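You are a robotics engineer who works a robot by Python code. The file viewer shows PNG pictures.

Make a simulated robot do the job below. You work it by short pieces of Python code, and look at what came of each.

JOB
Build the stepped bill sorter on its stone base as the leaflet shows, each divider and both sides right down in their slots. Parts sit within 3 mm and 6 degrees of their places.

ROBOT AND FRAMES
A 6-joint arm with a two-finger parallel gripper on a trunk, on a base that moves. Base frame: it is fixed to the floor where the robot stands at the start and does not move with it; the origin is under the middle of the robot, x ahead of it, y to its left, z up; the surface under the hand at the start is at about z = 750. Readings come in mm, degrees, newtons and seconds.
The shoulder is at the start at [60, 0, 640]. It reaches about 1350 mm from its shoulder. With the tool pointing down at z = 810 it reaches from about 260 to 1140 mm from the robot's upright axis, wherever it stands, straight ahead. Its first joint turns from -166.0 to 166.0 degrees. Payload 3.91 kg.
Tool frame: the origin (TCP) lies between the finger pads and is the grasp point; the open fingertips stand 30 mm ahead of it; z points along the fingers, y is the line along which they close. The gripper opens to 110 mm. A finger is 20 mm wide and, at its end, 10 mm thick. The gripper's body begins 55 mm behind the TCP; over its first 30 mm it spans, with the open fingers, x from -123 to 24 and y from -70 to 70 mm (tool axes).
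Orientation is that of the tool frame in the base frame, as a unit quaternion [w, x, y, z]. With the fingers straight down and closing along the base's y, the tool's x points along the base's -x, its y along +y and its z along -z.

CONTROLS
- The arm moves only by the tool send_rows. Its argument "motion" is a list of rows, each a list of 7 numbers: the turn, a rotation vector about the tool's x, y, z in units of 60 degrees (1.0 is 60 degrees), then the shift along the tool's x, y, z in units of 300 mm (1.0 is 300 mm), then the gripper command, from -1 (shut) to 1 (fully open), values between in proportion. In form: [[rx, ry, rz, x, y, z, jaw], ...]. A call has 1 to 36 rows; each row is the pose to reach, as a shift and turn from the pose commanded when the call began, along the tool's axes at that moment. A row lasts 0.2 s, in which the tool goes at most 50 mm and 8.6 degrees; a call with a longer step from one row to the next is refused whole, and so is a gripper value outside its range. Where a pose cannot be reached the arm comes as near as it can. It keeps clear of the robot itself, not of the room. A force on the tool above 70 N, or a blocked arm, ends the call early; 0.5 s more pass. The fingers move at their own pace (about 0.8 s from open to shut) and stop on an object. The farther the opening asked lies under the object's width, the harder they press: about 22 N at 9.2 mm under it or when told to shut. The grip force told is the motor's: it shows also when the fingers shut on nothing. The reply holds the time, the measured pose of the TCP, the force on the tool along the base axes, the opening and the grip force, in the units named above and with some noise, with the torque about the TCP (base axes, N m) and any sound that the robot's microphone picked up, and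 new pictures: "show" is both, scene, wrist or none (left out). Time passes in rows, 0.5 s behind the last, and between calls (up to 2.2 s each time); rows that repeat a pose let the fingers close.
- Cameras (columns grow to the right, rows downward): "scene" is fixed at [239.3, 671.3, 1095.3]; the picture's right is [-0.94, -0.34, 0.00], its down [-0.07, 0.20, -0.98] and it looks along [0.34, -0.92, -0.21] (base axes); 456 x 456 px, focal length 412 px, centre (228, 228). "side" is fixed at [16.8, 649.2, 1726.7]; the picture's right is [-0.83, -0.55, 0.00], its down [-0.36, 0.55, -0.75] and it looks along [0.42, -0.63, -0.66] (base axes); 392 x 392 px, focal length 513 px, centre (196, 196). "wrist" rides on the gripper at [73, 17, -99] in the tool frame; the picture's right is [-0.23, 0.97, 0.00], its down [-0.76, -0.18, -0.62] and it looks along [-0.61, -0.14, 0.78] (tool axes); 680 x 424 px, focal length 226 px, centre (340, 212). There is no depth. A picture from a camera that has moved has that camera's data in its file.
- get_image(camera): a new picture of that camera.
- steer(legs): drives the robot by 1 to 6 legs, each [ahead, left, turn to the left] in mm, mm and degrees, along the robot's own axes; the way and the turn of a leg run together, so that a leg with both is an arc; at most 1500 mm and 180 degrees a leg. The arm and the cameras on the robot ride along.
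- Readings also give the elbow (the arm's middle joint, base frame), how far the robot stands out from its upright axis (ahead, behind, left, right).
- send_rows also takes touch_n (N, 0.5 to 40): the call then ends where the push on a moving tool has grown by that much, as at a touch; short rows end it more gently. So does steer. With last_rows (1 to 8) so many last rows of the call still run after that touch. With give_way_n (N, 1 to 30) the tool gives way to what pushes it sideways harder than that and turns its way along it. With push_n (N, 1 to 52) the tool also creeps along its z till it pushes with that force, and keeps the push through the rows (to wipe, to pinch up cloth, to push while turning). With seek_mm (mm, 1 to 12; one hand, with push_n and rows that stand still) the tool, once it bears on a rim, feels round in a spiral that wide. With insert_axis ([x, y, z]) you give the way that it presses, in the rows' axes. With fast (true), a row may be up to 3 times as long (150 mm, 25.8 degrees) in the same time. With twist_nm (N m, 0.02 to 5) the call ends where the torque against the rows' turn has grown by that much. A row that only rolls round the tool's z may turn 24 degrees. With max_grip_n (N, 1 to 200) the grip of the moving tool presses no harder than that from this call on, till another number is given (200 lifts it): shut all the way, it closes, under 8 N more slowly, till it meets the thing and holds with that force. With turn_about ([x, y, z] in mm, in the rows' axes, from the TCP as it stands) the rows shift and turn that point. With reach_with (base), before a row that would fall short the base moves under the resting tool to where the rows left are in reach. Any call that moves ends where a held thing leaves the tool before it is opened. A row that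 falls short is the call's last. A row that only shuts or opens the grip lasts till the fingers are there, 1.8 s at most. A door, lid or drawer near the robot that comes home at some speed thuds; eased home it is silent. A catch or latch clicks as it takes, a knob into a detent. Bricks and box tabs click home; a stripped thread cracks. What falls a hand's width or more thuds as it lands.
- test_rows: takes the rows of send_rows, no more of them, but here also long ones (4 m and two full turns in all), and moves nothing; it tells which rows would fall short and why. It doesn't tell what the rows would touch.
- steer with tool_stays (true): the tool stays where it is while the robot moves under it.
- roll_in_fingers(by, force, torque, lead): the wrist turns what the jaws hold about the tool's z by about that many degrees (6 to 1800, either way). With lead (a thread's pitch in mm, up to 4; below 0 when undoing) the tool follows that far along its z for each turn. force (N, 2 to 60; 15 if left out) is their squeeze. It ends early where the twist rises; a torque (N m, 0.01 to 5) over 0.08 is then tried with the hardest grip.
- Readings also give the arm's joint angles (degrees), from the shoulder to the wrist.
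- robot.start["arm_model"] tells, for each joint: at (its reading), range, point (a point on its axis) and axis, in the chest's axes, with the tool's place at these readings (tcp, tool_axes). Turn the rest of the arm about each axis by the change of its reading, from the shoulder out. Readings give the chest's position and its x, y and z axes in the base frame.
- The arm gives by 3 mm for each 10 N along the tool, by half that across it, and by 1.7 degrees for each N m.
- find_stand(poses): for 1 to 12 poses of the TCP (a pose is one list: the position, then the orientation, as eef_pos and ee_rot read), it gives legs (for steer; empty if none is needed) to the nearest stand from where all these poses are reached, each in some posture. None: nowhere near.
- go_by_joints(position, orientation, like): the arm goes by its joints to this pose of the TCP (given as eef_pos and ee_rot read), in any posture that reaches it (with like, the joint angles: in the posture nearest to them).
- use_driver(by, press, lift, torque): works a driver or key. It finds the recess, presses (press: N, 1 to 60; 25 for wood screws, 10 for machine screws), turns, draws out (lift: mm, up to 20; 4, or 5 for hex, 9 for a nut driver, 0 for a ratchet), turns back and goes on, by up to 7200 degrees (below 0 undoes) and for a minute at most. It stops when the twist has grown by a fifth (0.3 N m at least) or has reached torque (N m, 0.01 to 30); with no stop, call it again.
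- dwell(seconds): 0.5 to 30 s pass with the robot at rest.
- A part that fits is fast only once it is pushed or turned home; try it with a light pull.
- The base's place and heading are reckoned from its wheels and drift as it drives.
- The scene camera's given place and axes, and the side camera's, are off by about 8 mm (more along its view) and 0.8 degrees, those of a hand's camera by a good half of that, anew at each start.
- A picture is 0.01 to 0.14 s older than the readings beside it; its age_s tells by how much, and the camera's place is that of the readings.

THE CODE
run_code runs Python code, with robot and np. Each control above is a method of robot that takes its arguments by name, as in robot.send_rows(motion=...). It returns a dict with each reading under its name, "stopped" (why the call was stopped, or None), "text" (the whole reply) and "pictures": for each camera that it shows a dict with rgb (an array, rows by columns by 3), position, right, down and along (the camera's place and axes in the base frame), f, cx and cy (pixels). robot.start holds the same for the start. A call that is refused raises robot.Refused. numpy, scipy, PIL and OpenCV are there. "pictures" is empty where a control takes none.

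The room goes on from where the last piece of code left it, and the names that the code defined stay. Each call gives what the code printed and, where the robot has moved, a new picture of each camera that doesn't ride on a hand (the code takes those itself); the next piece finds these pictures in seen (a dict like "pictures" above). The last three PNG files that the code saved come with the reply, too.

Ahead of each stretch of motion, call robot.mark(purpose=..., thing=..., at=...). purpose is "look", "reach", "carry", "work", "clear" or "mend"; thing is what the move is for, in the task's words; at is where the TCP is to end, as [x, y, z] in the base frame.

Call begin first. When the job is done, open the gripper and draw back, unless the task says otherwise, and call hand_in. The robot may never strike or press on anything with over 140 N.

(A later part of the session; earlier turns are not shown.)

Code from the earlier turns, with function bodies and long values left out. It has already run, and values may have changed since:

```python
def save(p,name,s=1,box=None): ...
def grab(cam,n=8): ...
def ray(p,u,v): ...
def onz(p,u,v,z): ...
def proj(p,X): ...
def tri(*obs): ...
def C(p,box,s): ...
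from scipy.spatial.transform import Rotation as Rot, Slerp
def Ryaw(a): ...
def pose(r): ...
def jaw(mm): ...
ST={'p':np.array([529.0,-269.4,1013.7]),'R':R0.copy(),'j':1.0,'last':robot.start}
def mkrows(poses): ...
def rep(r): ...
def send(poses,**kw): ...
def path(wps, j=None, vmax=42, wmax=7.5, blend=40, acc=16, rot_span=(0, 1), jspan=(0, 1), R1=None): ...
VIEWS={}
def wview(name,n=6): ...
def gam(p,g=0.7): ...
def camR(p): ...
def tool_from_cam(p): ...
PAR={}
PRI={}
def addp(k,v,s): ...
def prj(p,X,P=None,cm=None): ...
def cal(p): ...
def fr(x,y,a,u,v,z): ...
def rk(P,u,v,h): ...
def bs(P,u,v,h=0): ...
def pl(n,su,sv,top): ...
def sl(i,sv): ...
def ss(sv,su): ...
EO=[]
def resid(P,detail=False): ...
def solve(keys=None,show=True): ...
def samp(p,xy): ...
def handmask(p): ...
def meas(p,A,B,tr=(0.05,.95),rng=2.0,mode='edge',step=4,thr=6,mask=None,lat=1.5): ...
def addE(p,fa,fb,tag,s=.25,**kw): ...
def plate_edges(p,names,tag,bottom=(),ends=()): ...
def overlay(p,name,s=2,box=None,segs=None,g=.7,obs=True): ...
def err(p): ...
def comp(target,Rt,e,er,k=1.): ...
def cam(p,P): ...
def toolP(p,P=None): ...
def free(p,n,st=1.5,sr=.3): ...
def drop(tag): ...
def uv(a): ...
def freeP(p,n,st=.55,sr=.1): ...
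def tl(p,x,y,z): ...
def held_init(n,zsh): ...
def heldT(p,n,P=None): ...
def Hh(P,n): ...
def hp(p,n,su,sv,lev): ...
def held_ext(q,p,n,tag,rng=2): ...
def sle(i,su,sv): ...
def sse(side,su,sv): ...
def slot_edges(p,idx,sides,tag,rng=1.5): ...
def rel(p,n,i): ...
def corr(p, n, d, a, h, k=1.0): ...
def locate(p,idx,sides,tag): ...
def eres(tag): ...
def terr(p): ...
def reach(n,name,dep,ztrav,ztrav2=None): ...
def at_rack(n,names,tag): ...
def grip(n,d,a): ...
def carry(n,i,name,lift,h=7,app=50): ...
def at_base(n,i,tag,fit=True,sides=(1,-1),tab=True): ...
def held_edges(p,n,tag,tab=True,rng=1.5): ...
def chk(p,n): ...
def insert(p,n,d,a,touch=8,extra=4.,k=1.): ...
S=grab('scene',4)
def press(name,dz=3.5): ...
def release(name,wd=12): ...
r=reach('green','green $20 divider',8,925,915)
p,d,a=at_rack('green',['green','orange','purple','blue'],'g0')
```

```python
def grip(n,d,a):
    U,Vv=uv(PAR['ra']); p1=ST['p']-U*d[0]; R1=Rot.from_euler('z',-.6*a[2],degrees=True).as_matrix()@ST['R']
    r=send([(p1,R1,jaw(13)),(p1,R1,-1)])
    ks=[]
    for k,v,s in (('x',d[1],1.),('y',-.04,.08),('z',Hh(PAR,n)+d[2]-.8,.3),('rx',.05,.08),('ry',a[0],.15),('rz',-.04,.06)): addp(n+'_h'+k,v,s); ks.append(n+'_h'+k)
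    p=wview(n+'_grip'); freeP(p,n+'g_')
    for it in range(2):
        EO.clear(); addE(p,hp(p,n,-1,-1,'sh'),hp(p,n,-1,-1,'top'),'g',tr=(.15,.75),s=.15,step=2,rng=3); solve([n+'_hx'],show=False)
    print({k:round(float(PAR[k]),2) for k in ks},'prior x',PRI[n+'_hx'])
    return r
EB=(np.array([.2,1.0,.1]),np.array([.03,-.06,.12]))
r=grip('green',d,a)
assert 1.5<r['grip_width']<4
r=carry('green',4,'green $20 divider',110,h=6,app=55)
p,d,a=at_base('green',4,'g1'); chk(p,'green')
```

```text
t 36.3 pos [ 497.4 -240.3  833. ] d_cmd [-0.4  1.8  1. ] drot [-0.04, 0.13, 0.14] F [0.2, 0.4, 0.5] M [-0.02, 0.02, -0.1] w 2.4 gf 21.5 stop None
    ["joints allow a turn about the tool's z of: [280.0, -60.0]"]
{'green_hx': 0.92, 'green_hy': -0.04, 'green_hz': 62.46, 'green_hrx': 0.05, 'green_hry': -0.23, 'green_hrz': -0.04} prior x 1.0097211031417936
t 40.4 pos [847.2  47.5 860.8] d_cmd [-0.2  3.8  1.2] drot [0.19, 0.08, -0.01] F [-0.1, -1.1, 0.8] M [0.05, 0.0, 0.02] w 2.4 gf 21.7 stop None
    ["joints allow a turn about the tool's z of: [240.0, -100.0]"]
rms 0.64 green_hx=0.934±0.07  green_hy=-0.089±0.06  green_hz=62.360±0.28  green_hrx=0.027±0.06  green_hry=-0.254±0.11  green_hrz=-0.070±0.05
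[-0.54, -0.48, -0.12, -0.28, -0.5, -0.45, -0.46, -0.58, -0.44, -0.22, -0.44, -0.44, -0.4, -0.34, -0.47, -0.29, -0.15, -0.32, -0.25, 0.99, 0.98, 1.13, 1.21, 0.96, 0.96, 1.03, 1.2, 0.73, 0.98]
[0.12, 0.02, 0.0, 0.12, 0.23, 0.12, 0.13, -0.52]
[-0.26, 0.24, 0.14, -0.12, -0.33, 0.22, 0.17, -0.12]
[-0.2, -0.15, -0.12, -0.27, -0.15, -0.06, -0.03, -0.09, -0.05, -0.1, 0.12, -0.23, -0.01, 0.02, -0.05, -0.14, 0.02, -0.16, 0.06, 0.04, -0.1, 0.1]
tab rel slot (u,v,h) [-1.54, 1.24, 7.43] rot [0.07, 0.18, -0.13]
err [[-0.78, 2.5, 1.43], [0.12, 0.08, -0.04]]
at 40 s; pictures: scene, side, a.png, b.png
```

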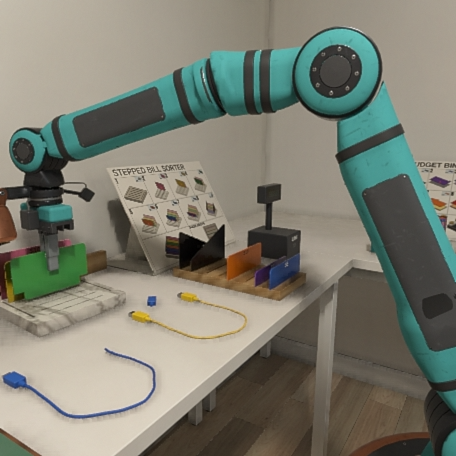

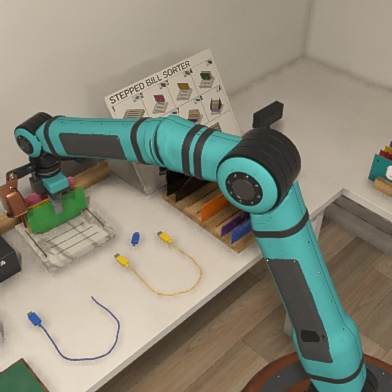

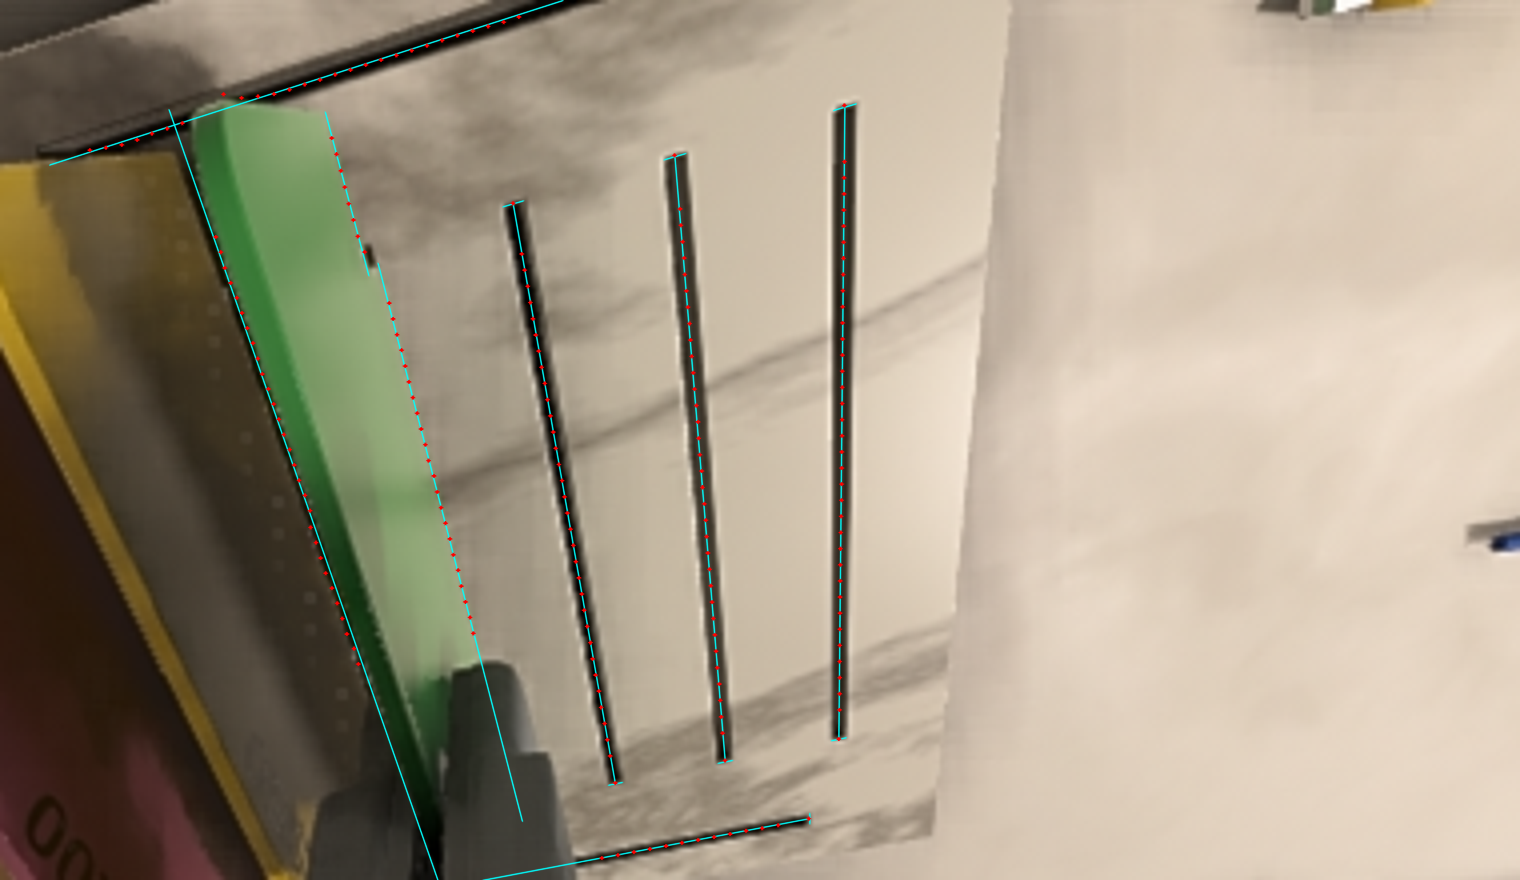

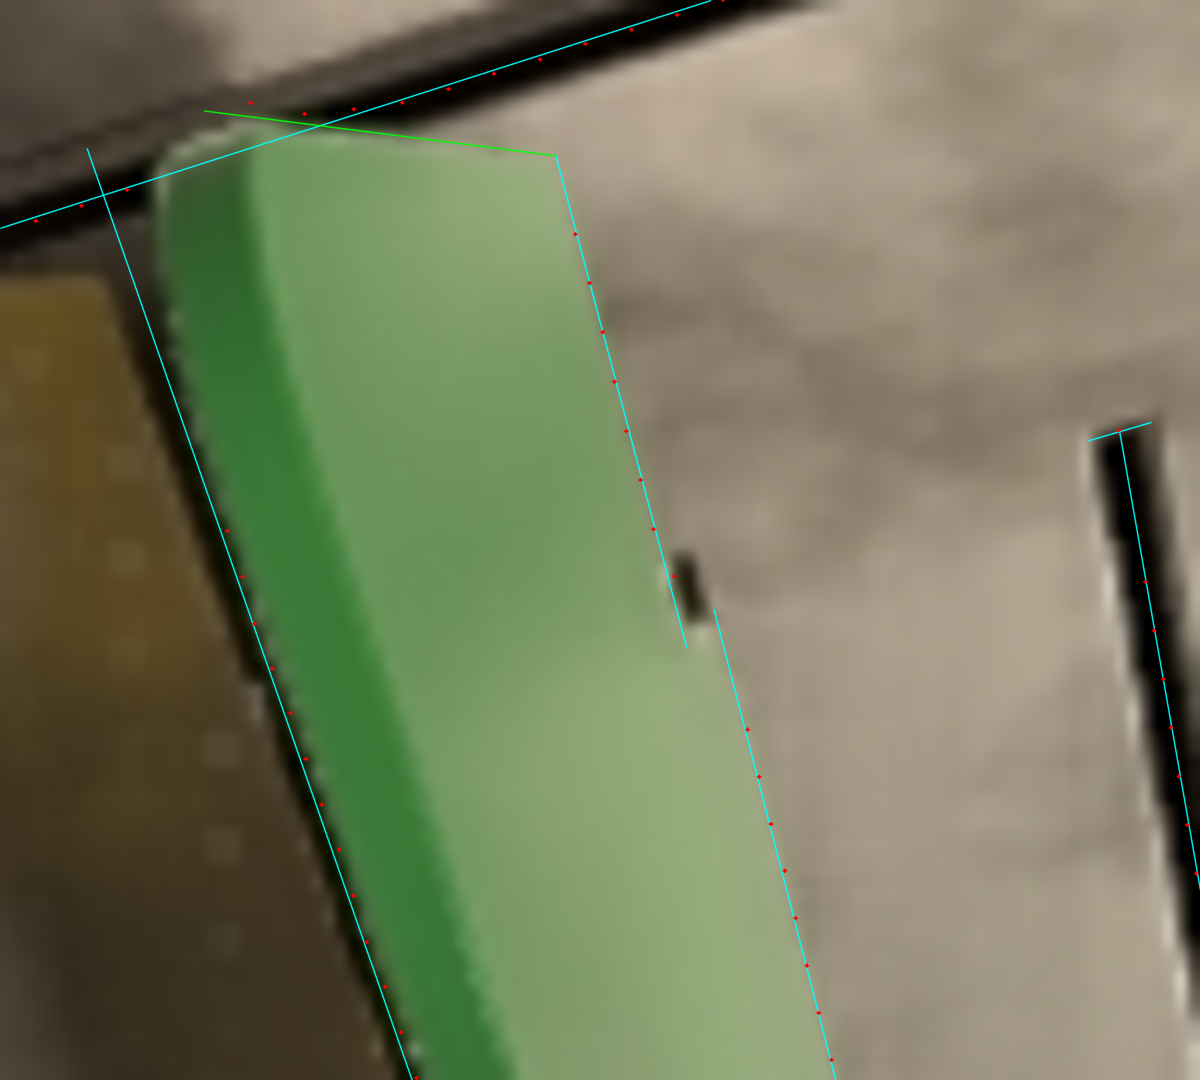

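```python
def bcoord(p,px):
    q=cal(p); Rb=Rot.from_euler('z',PAR['ba'],degrees=True).as_matrix()
    return np.array([Rb.T@(onz(q,*x,PAR['bz'])-bs(PAR,0,0)) for x in px]).reshape(-1,3)
for nm in ['pink_h1','pink_h2','pink_h3','pink_in','pink_press','y1','y2','g1']:
    q=VIEWS[nm]; o=[]
    for A,B,ax in ((bs(PAR,-58,-81.7),bs(PAR,0 if nm=='g1' else 25,-81.7),1),(bs(PAR,-92.5,-70),bs(PAR,-92.5,60),0),(bs(PAR,-85,96),bs(PAR,0,96),1)):
        c=bcoord(q,meas(q,A,B,rng=2.5,thr=3)); o.append((len(c),np.round(np.median(c[:,ax]),2).item(),np.round(np.std(c[:,ax]),2).item()) if len(c) else None)
    print(nm,o)
p1,R1=corr(p,'green',d,a*[0,0,0],2.2)
r=send(path([p1],R1=R1,acc=3))
p,d,a=at_base('green',4,'g2',fit=False); chk(p,'green')
```

```text
pink_h1 [(9, -81.63, 0.01), (35, -91.86, 0.09), (16, 96.69, 1.76)]
pink_h2 [(5, -81.66, 0.02), (39, -91.9, 0.1), (16, 96.7, 1.46)]
pink_h3 [(4, -81.67, 0.03), (38, -91.93, 0.08), (18, 96.63, 1.33)]
pink_in [(2, -81.73, 0.01), (41, -91.97, 0.17), (18, 96.68, 1.33)]
pink_press [(2, -81.74, 0.0), (41, -91.95, 0.19), (18, 96.67, 1.46)]
y1 [(13, -81.74, 0.03), (41, -91.88, 0.18), (17, 96.51, 1.36)]
y2 [(13, -81.76, 0.03), (44, -91.91, 0.1), (18, 96.46, 1.41)]
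g1 [(10, -81.84, 0.04), (41, -91.89, 0.21), (17, 96.46, 1.23)]
t 41.4 pos [848.3  45.3 854.5] d_cmd [-0.2  3.2  0.1] drot [0.19, 0.08, 0.08] F [0.5, 0.9, -0.3] M [0.03, -0.02, -0.01] w 2.4 gf 22.1 stop None
    ["joints allow a turn about the tool's z of: [240.0, -100.0]"]
tab rel slot (u,v,h) [0.06, 0.04, 2.16] rot [0.17, 0.26, -0.18]
err [[-0.65, 2.36, 1.39], [0.24, 0.13, -0.09]]
at 41 s; pictures: scene, side, a.png, b.png
```

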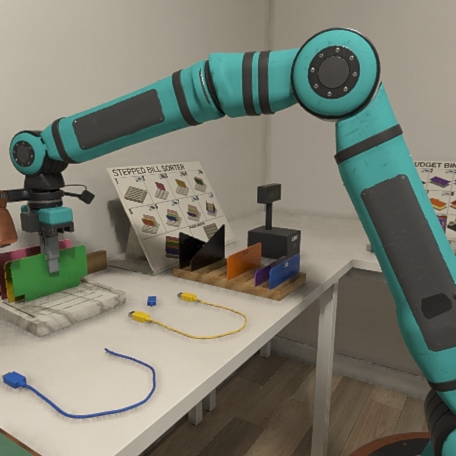

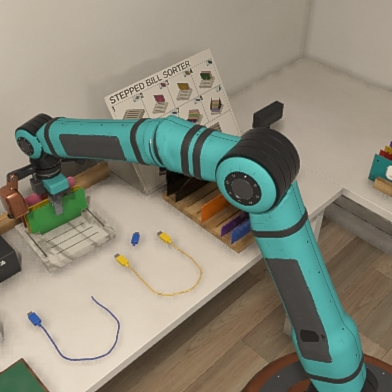

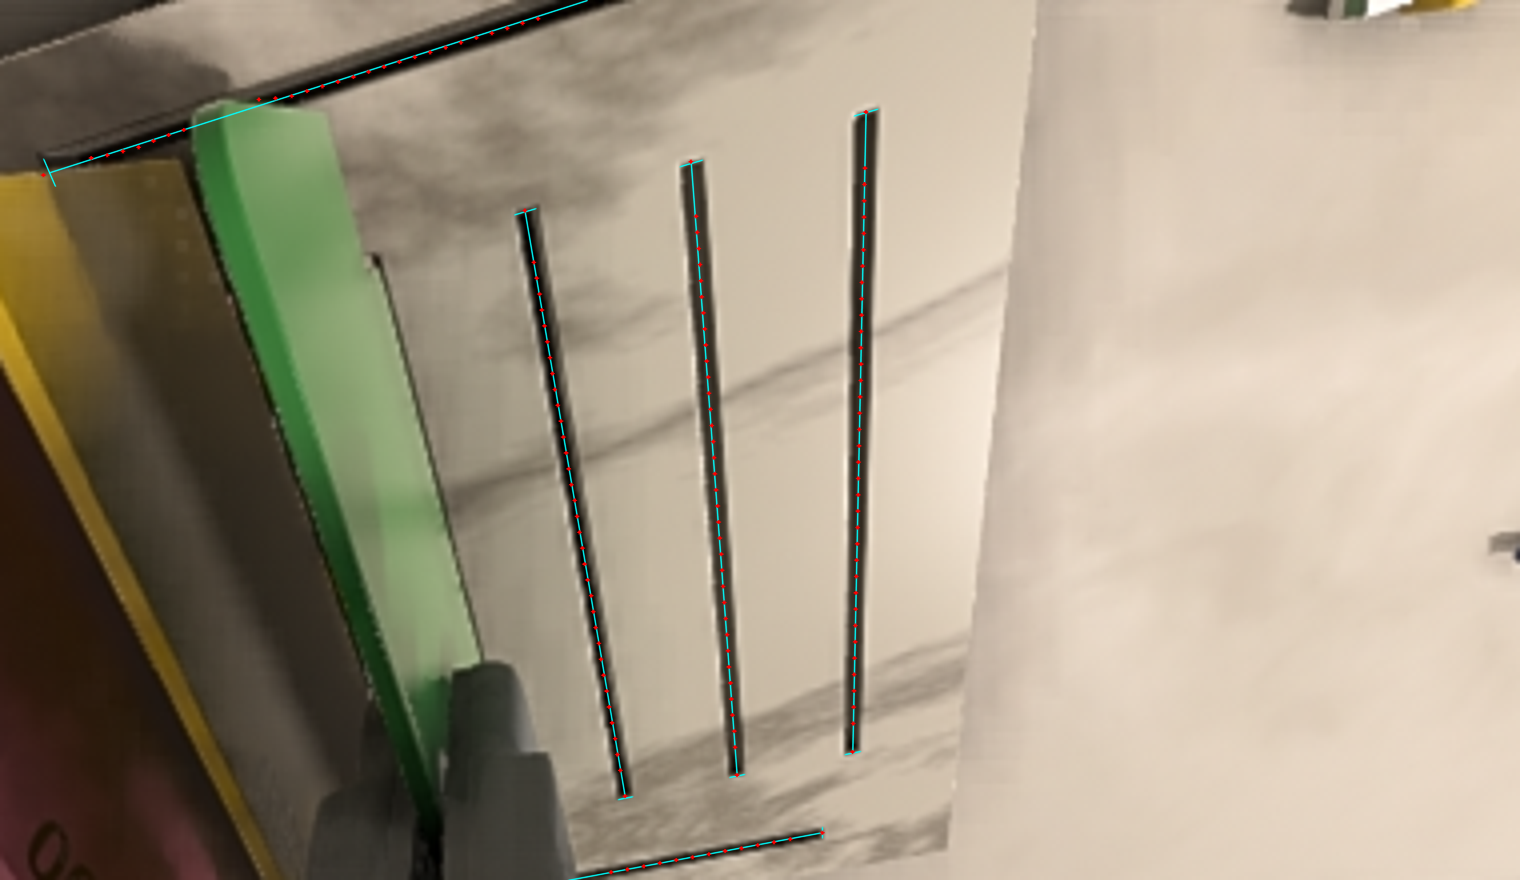

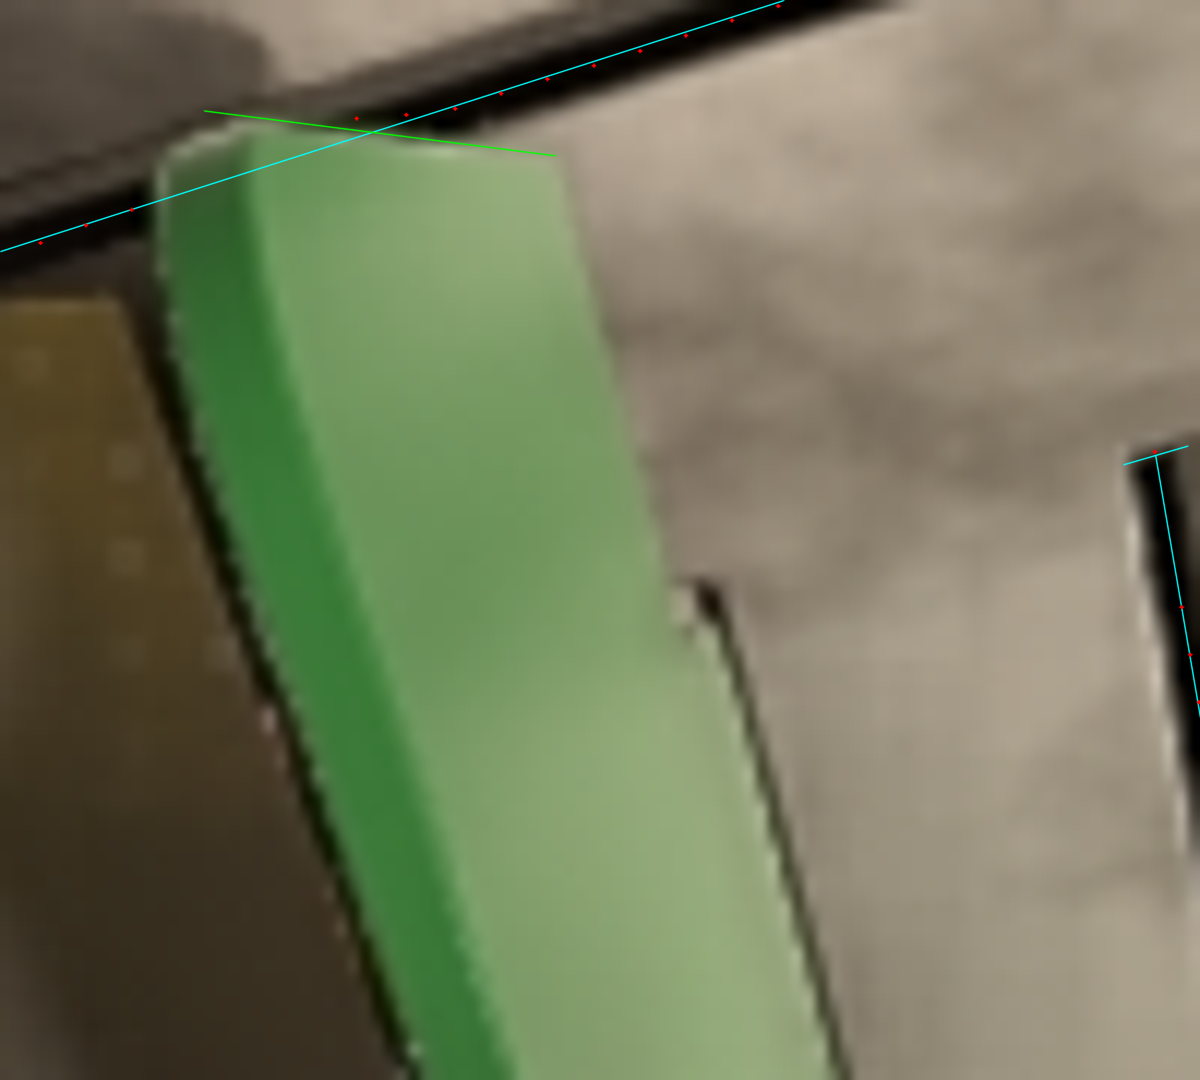

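```python
def slot_edges(p,idx,sides,tag,rng=1.5):
    for i in idx:
        addE(p,sle(i,0,-1),sle(i,0,1),tag,mode='dark',rng=rng+2,thr=25,s=.12 if i<max(idx) or len(idx)==1 else .25)
        for sv in(1,-1): addE(p,sle(i,-1,sv),sle(i,1,sv),tag,tr=(.3,.7),rng=rng,thr=20,lat=.5,s=.25)
    um=((max(idx) if len(idx) else 0)+1-3.5)*PAR['bp']
    if um>-50:
        addE(p,sse(1,-1,0),lambda P:bs(P,um-8,P['sy']),tag,mode='dark',rng=rng+2.5,thr=25,s=.25)
        addE(p,sse(1,-1,-1),sse(1,-1,1),tag,tr=(.3,.7),rng=rng,thr=20,lat=.5,s=.25)
        addE(p,lambda P:bs(P,-58,-81.72),lambda P:bs(P,um-2,-81.72),tag,rng=rng+.5,thr=25,s=.15)
    addE(p,lambda P:bs(P,-91.9,-90),lambda P:bs(P,-91.9,70),tag,rng=rng+.5,thr=3,s=.2)
def insert(p,n,d,a,touch=12,extra=6.,k=1.):
    h=min(d[2]-.8,2.0); p1,R1=corr(p,n,d,a,h,k); j=ST['j']
    zs=([(d[2]-h)/2] if d[2]-h>2.5 else [])+[0,-1.6,-3.3,-6]+list(np.linspace(-6,-(h+PAR['td']+extra),5)[1:])
    r=send([(p1+[0,0,z],R1,j) for z in zs],touch_n=touch)
    if r['stopped']: ST['p'][2]=r['eef_pos'][2]-1.2-.45*max(0,r['force'][2])
    return r
REF=np.array([-.1,-.2,0])
r=insert(p,'green',d-REF,a*0)
p,d,a=at_base('green',4,'g3',fit=False); S=grab('scene',4); save(S,'b.png',7,(0,215,135,345))
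```

```text
t 43.3 pos [846.9  44.5 837. ] d_cmd [-1.4  2.6  7.7] drot [0.08, -0.15, 0.08] F [0.0, 0.4, 11.5] M [-0.04, 0.0, 0.02] w 2.4 gf 22.1 stop None
    ["joints allow a turn about the tool's z of: [240.0, -100.0]"]
tab rel slot (u,v,h) [0.29, -0.32, -17.33] rot [0.03, 0.02, -0.06]
err [[-0.56, 2.43, 7.03], [0.03, -0.06, 0.03]]
at 43 s; pictures: scene, side, a.png, b.png
```

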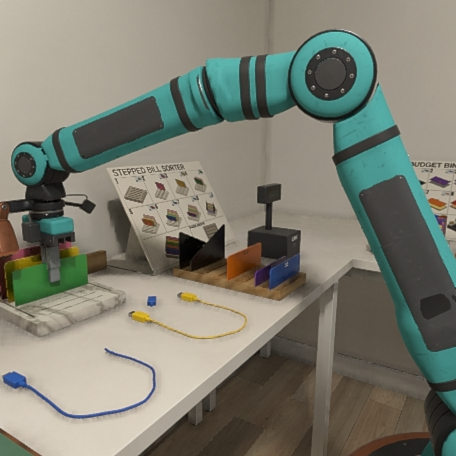

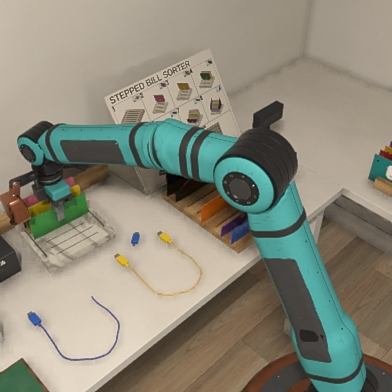

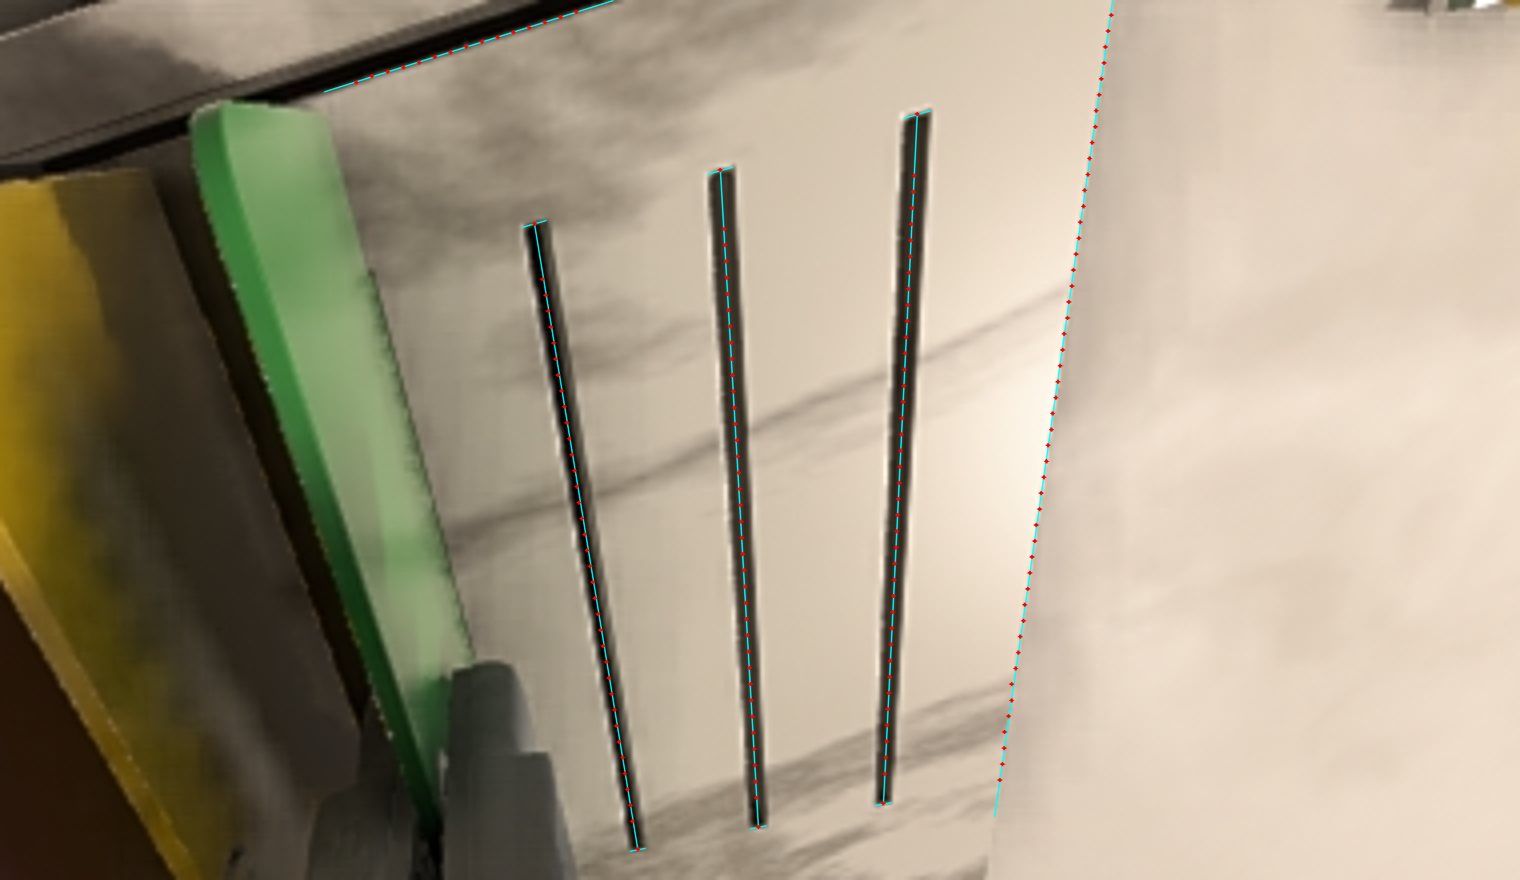

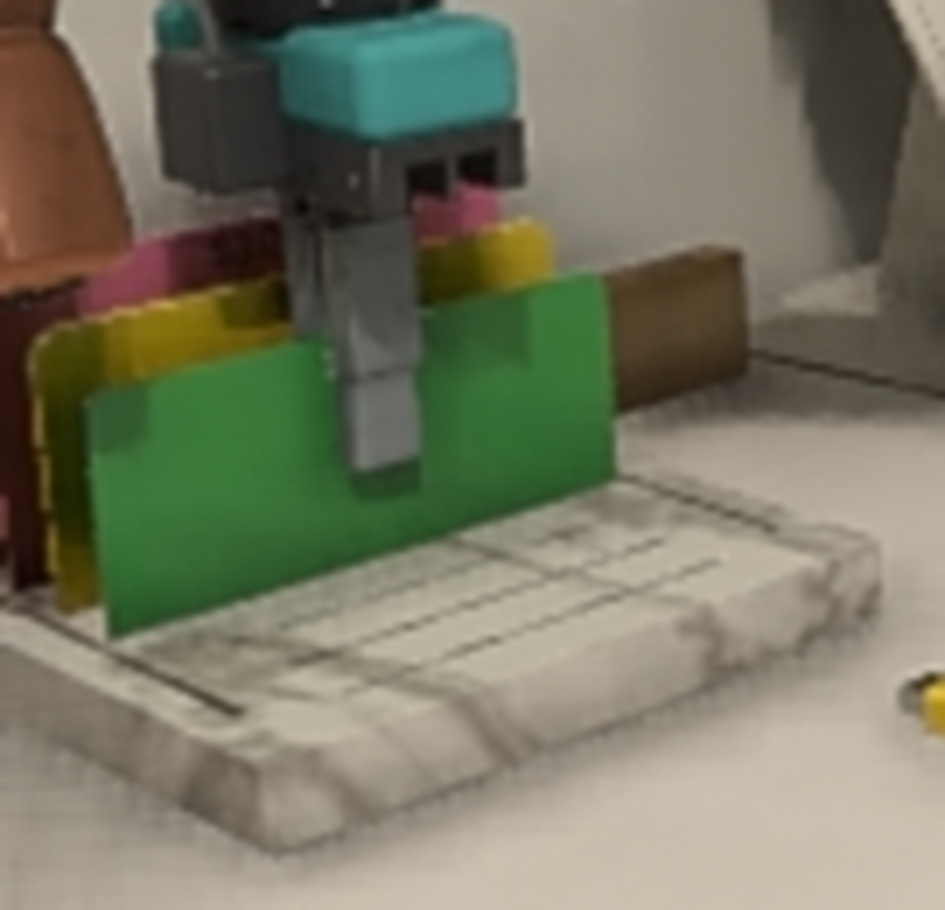

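```python
ER=(np.array([-1.3,1.8,1.4]),np.array([0,-.05,-.35]))
r=release('green $20 divider'); assert r['grip_width']>8
r=reach('orange','orange $10 divider',8,915,905)
p,d,a=at_rack('orange',['orange','purple','blue'],'o0')
```

```text
t 44.0 pos [848.8  44.5 834.8] d_cmd [0.5 2.6 0.7] drot [0.1, 0.01, -0.01] F [-0.9, 0.1, -0.4] M [0.01, 0.0, -0.04] w 12.3 gf 0.1 stop None
    ["joints allow a turn about the tool's z of: [240.0, -100.0]"]
t 48.0 pos [ 532.1 -250.2  821.3] d_cmd [-0.7  0.9  1.4] drot [0.09, 0.02, -0.1] F [-0.4, 0.0, -0.6] M [-0.03, 0.01, 0.01] w 22.0 gf 0.0 stop None
    ["joints allow a turn about the tool's z of: [270.0, -60.0]"]
tool rel plate top [-0.07, -0.83, -7.01] [0.14, -0.25, 0.14] rms 0.38 err [[-1.54, 1.01, 2.39], [0.09, -0.32, -0.21]]
at 48 s; pictures: scene, side, a.png
```

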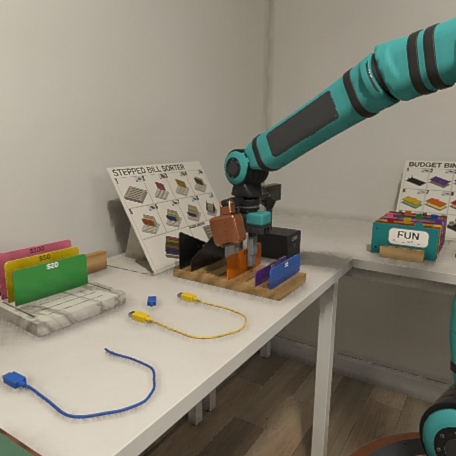

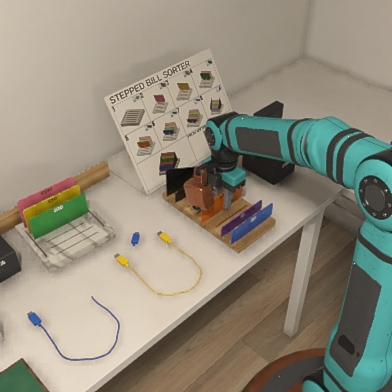

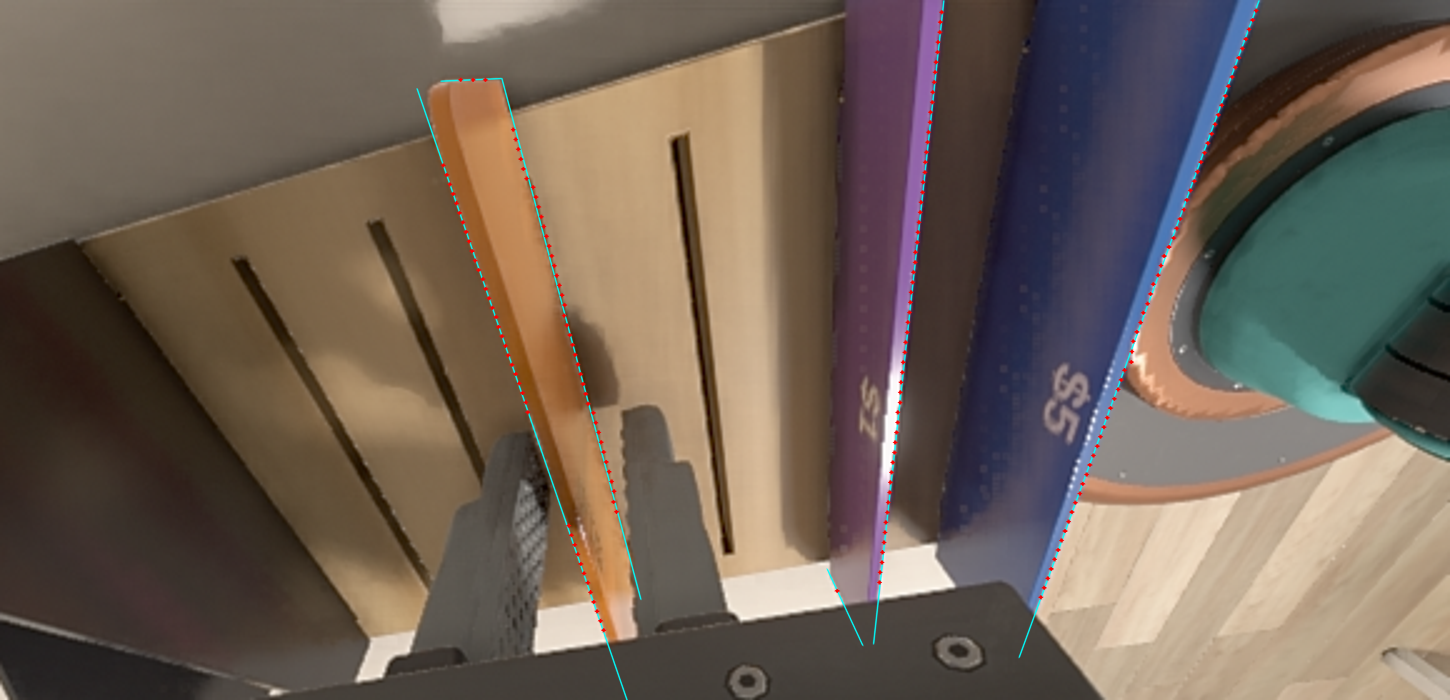

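```python
EB=(np.array([-.5,1.7,1.2]),np.array([.1,0,0]))
r=grip('orange',d,a)
assert 1.5<r['grip_width']<4
r=carry('orange',3,'orange $10 divider',85,h=5.5,app=50)
p,d,a=at_base('orange',3,'o1'); chk(p,'orange')
```

```text
t 48.6 pos [ 531.8 -250.1  821.2] d_cmd [-1.   1.   1.3] drot [0.09, 0.02, -0.01] F [-0.3, -1.1, 0.2] M [0.01, 0.04, 0.01] w 2.5 gf 21.7 stop None
    ["joints allow a turn about the tool's z of: [270.0, -60.0]"]
{'orange_hx': -0.67, 'orange_hy': -0.04, 'orange_hz': 51.37, 'orange_hrx': 0.05, 'orange_hry': 0.14, 'orange_hrz': -0.04} prior x -0.8281848666970791
t 52.4 pos [821.5  49.3 847.3] d_cmd [-0.1  0.7  0.4] drot [0.04, 0.06, -0.29] F [-0.4, -0.4, 0.1] M [0.0, 0.02, 0.01] w 2.1 gf 21.9 stop None
    ["joints allow a turn about the tool's z of: [240.0, -100.0]"]
rms 0.35 orange_hx=-0.694±0.06  orange_hy=-0.242±0.08  orange_hz=51.187±0.31  orange_hrx=0.076±0.06  orange_hry=-0.009±0.12  orange_hrz=-0.096±0.06
[-0.37, -0.43, -0.29, -0.21, -0.34, -0.25, -0.14, -0.19, 0.1, 0.22, -0.01, -0.08, -0.13, -0.02, 0.2, 0.05, -0.11, -0.04, 0.09, 0.3, 0.43, 0.38, 0.31, -0.08, 0.06, 0.22, 0.1, 0.11]
[0.01, 0.0, 0.12, 0.06, 0.03, 0.11, -0.02, 0.0]
[-0.12, -0.08, -0.02, -0.02, 0.01, 0.08, 0.11]
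[0.06, 0.03, -0.0, -0.04, -0.01, -0.04, 0.01, 0.0, 0.03, 0.05, 0.06, 0.07, 0.0, 0.01, 0.05, 0.07, 0.07, 0.02, 0.11, 0.1, 0.09, 0.07]
tab rel slot (u,v,h) [-0.32, -0.05, 5.1] rot [0.1, 0.06, -0.13]
err [[-0.93, 1.77, 0.61], [0.07, 0.1, -0.19]]
at 52 s; pictures: scene, side, a.png, b.png
```

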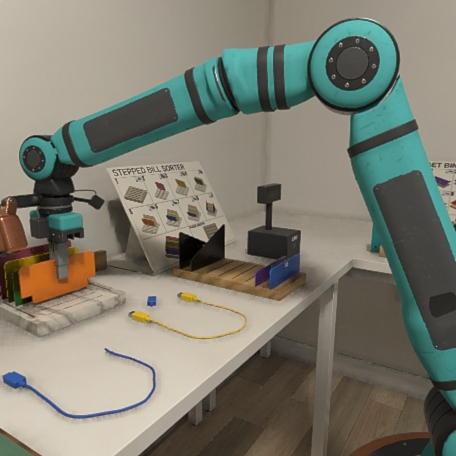

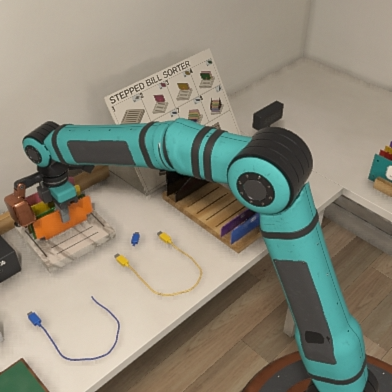

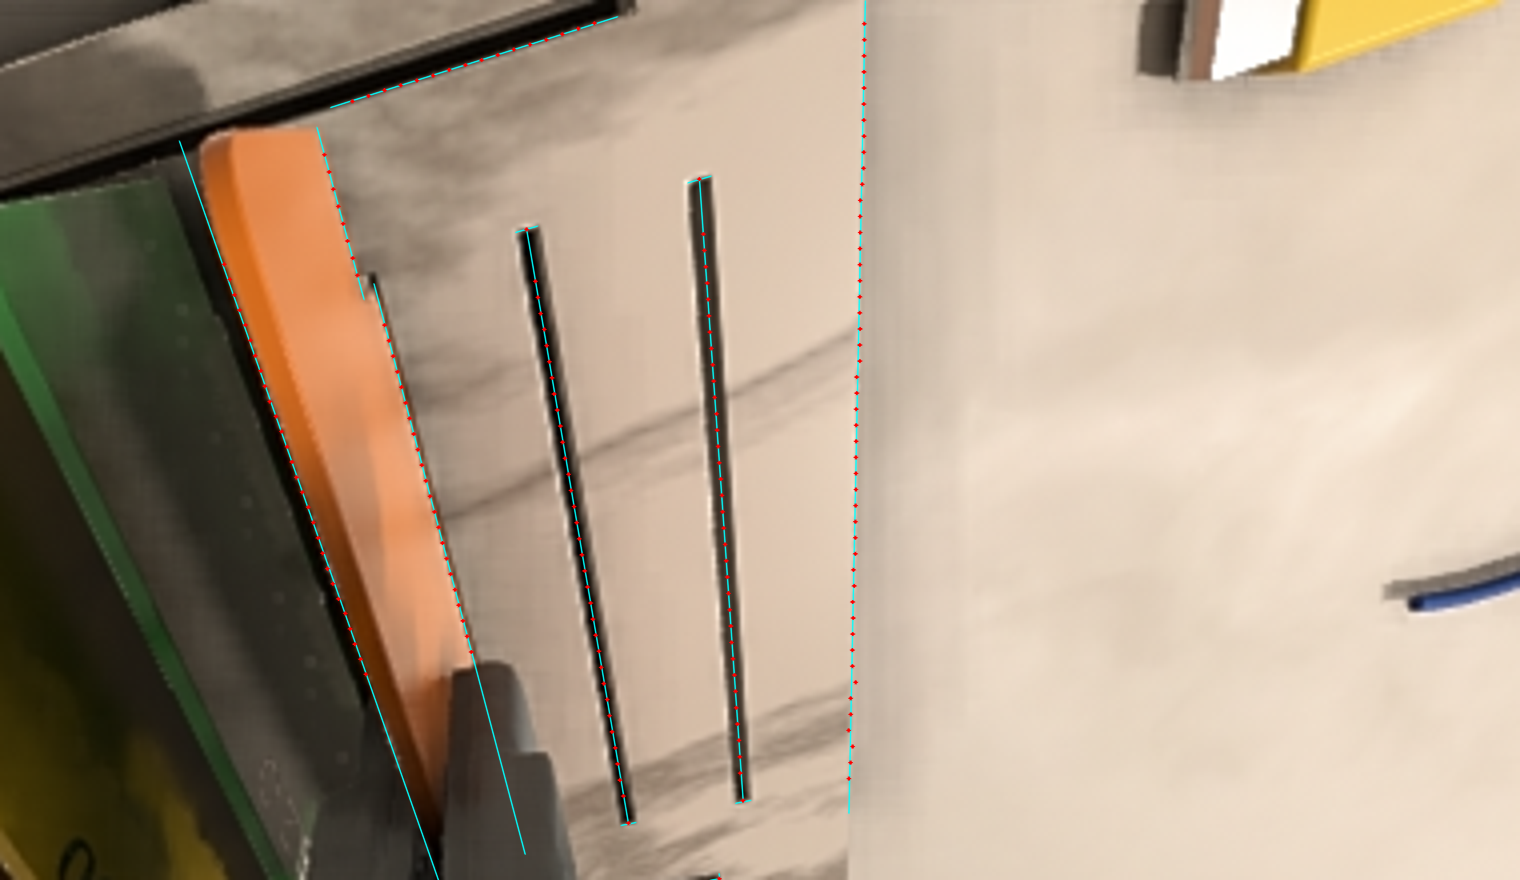

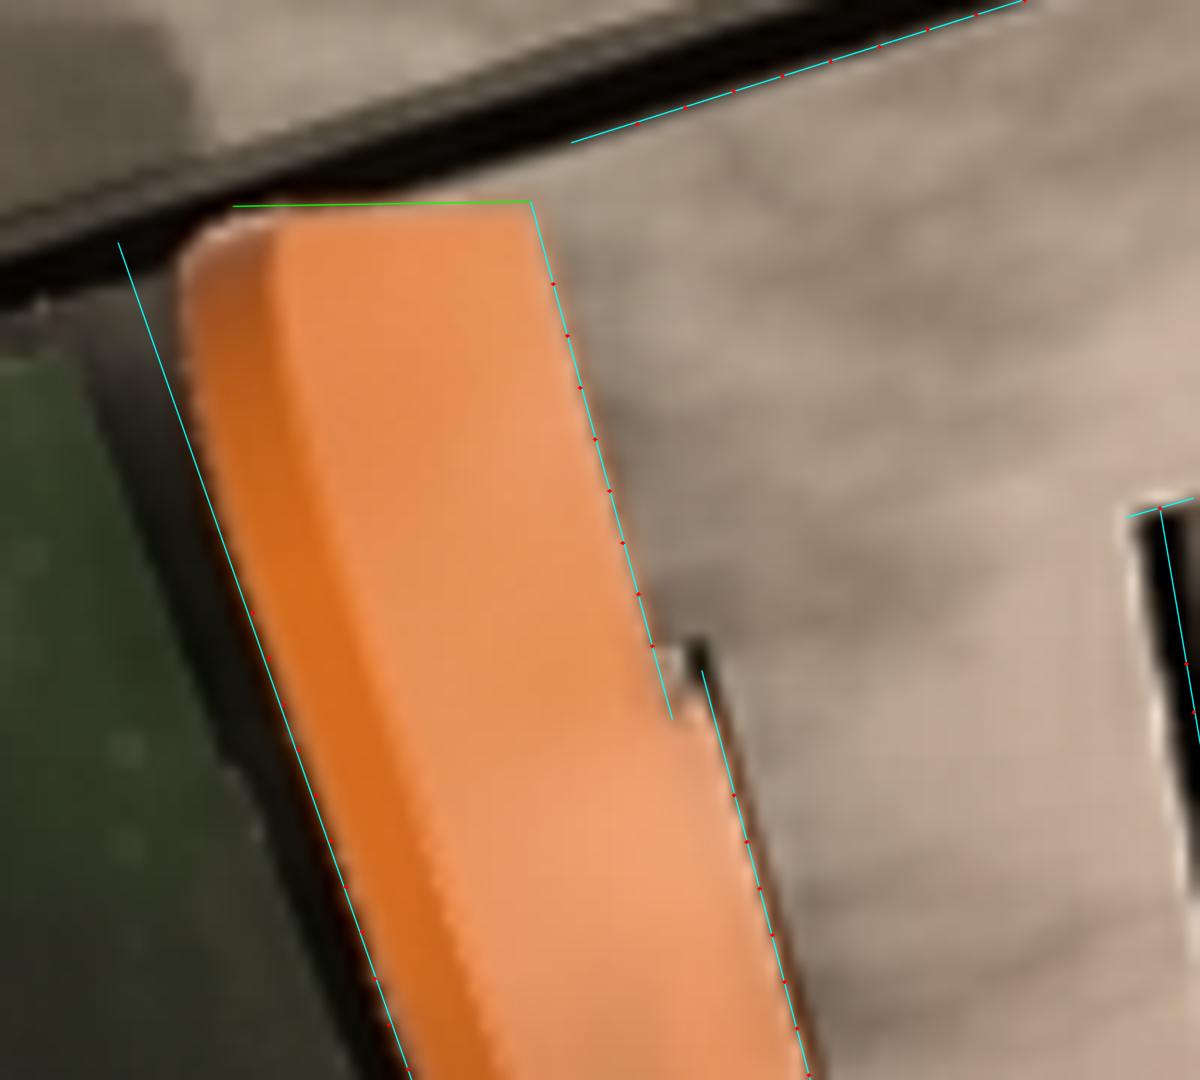

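```python
REF=np.array([0,-.3,0])
r=insert(p,'orange',d-REF,a*0)
p,d,a=at_base('orange',3,'o2',fit=False); S=grab('scene',4); save(S,'b.png',7,(0,215,135,345))
```

```text
t 54.6 pos [820.4  50.9 824.7] d_cmd [-1.4  2.6  5.8] drot [-0.14, -0.08, -0.13] F [1.7, 0.2, 9.9] M [0.0, -0.08, 0.02] w 2.1 gf 22.0 stop None
    ["joints allow a turn about the tool's z of: [240.0, -100.0]"]
tab rel slot (u,v,h) [-0.13, -0.28, -18.55] rot [0.03, -0.19, -0.06]
err [[-1.31, 1.98, 5.03], [-0.06, -0.13, -0.12]]
at 55 s; pictures: scene, side, a.png, b.png
```

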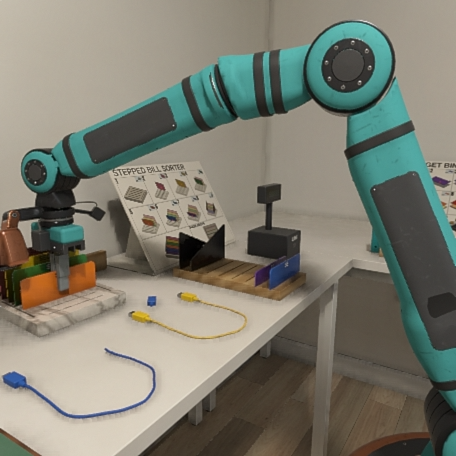

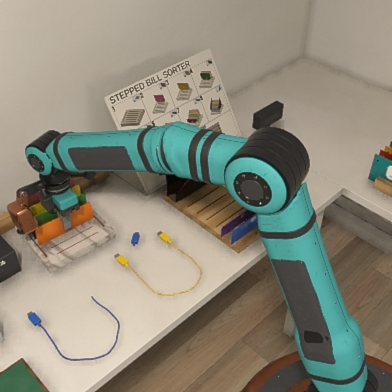

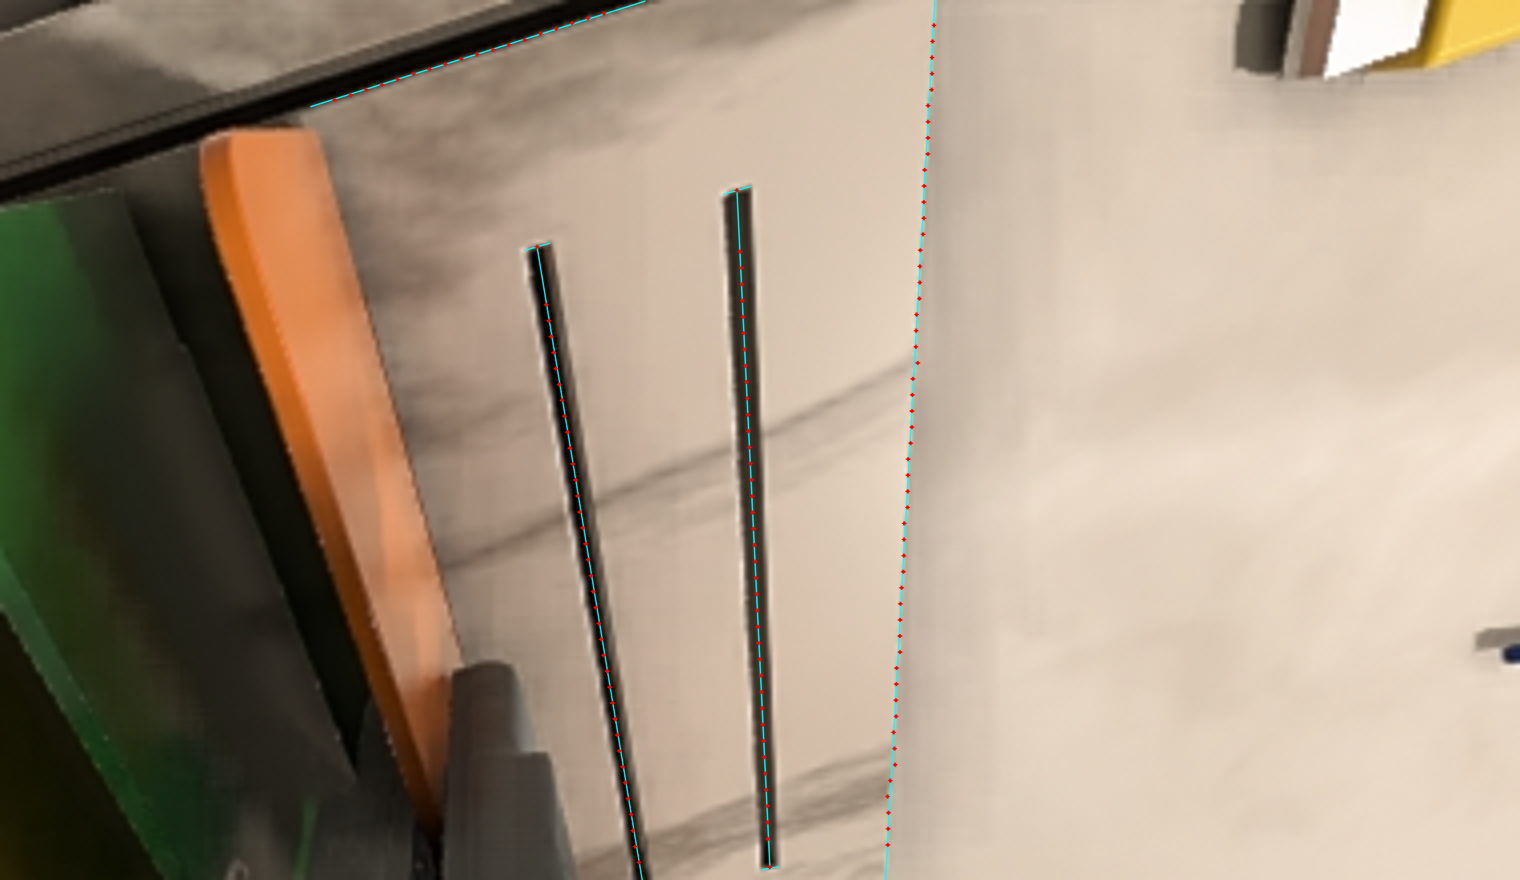

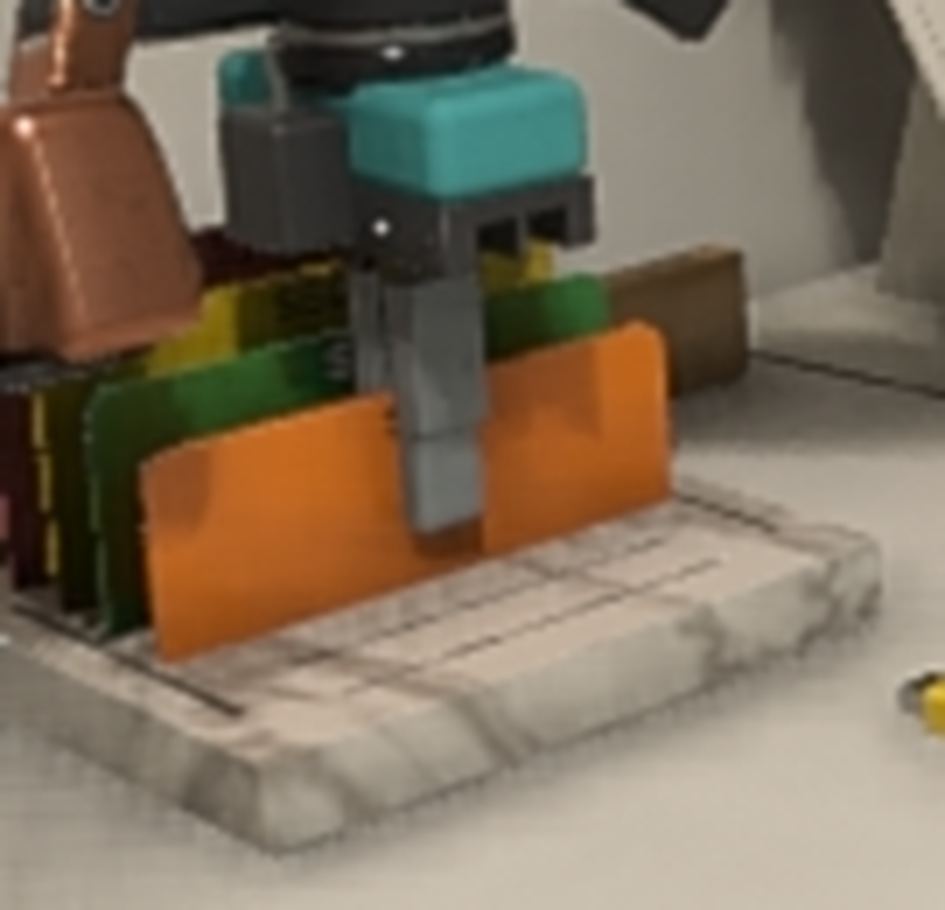

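```python
ER=(np.array([-1.4,1.3,1.5]),np.array([0,-.15,-.28]))
r=release('orange $10 divider'); assert r['grip_width']>8
r=reach('blue','blue $5 divider',4,903,893)
p,d,a=at_rack('blue',['purple','blue'],'b0')
```

```text
t 56.0 pos [821.7  50.5 823.2] d_cmd [-0.1  2.2  0.2] drot [-0.12, 0.08, -0.13] F [0.1, -0.3, 0.8] M [-0.03, 0.0, -0.06] w 12.5 gf 0.0 stop None
    ["joints allow a turn about the tool's z of: [240.0, -100.0]"]
t 61.0 pos [ 425.9 -227.3  813.6] d_cmd [-1.6  0.2  1.7] drot [0.03, 0.17, -0.28] F [0.3, 0.7, 1.1] M [-0.01, -0.02, -0.01] w 21.3 gf 0.1 stop None
    ["joints allow a turn about the tool's z of: [280.0, -60.0]"]
tool rel plate top [0.9, -0.94, -2.66] [-0.17, 0.12, -0.3] rms 0.39 err [[-0.72, 0.19, 2.84], [-0.14, 0.0, -0.58]]
at 61 s; pictures: scene, side, a.png
```

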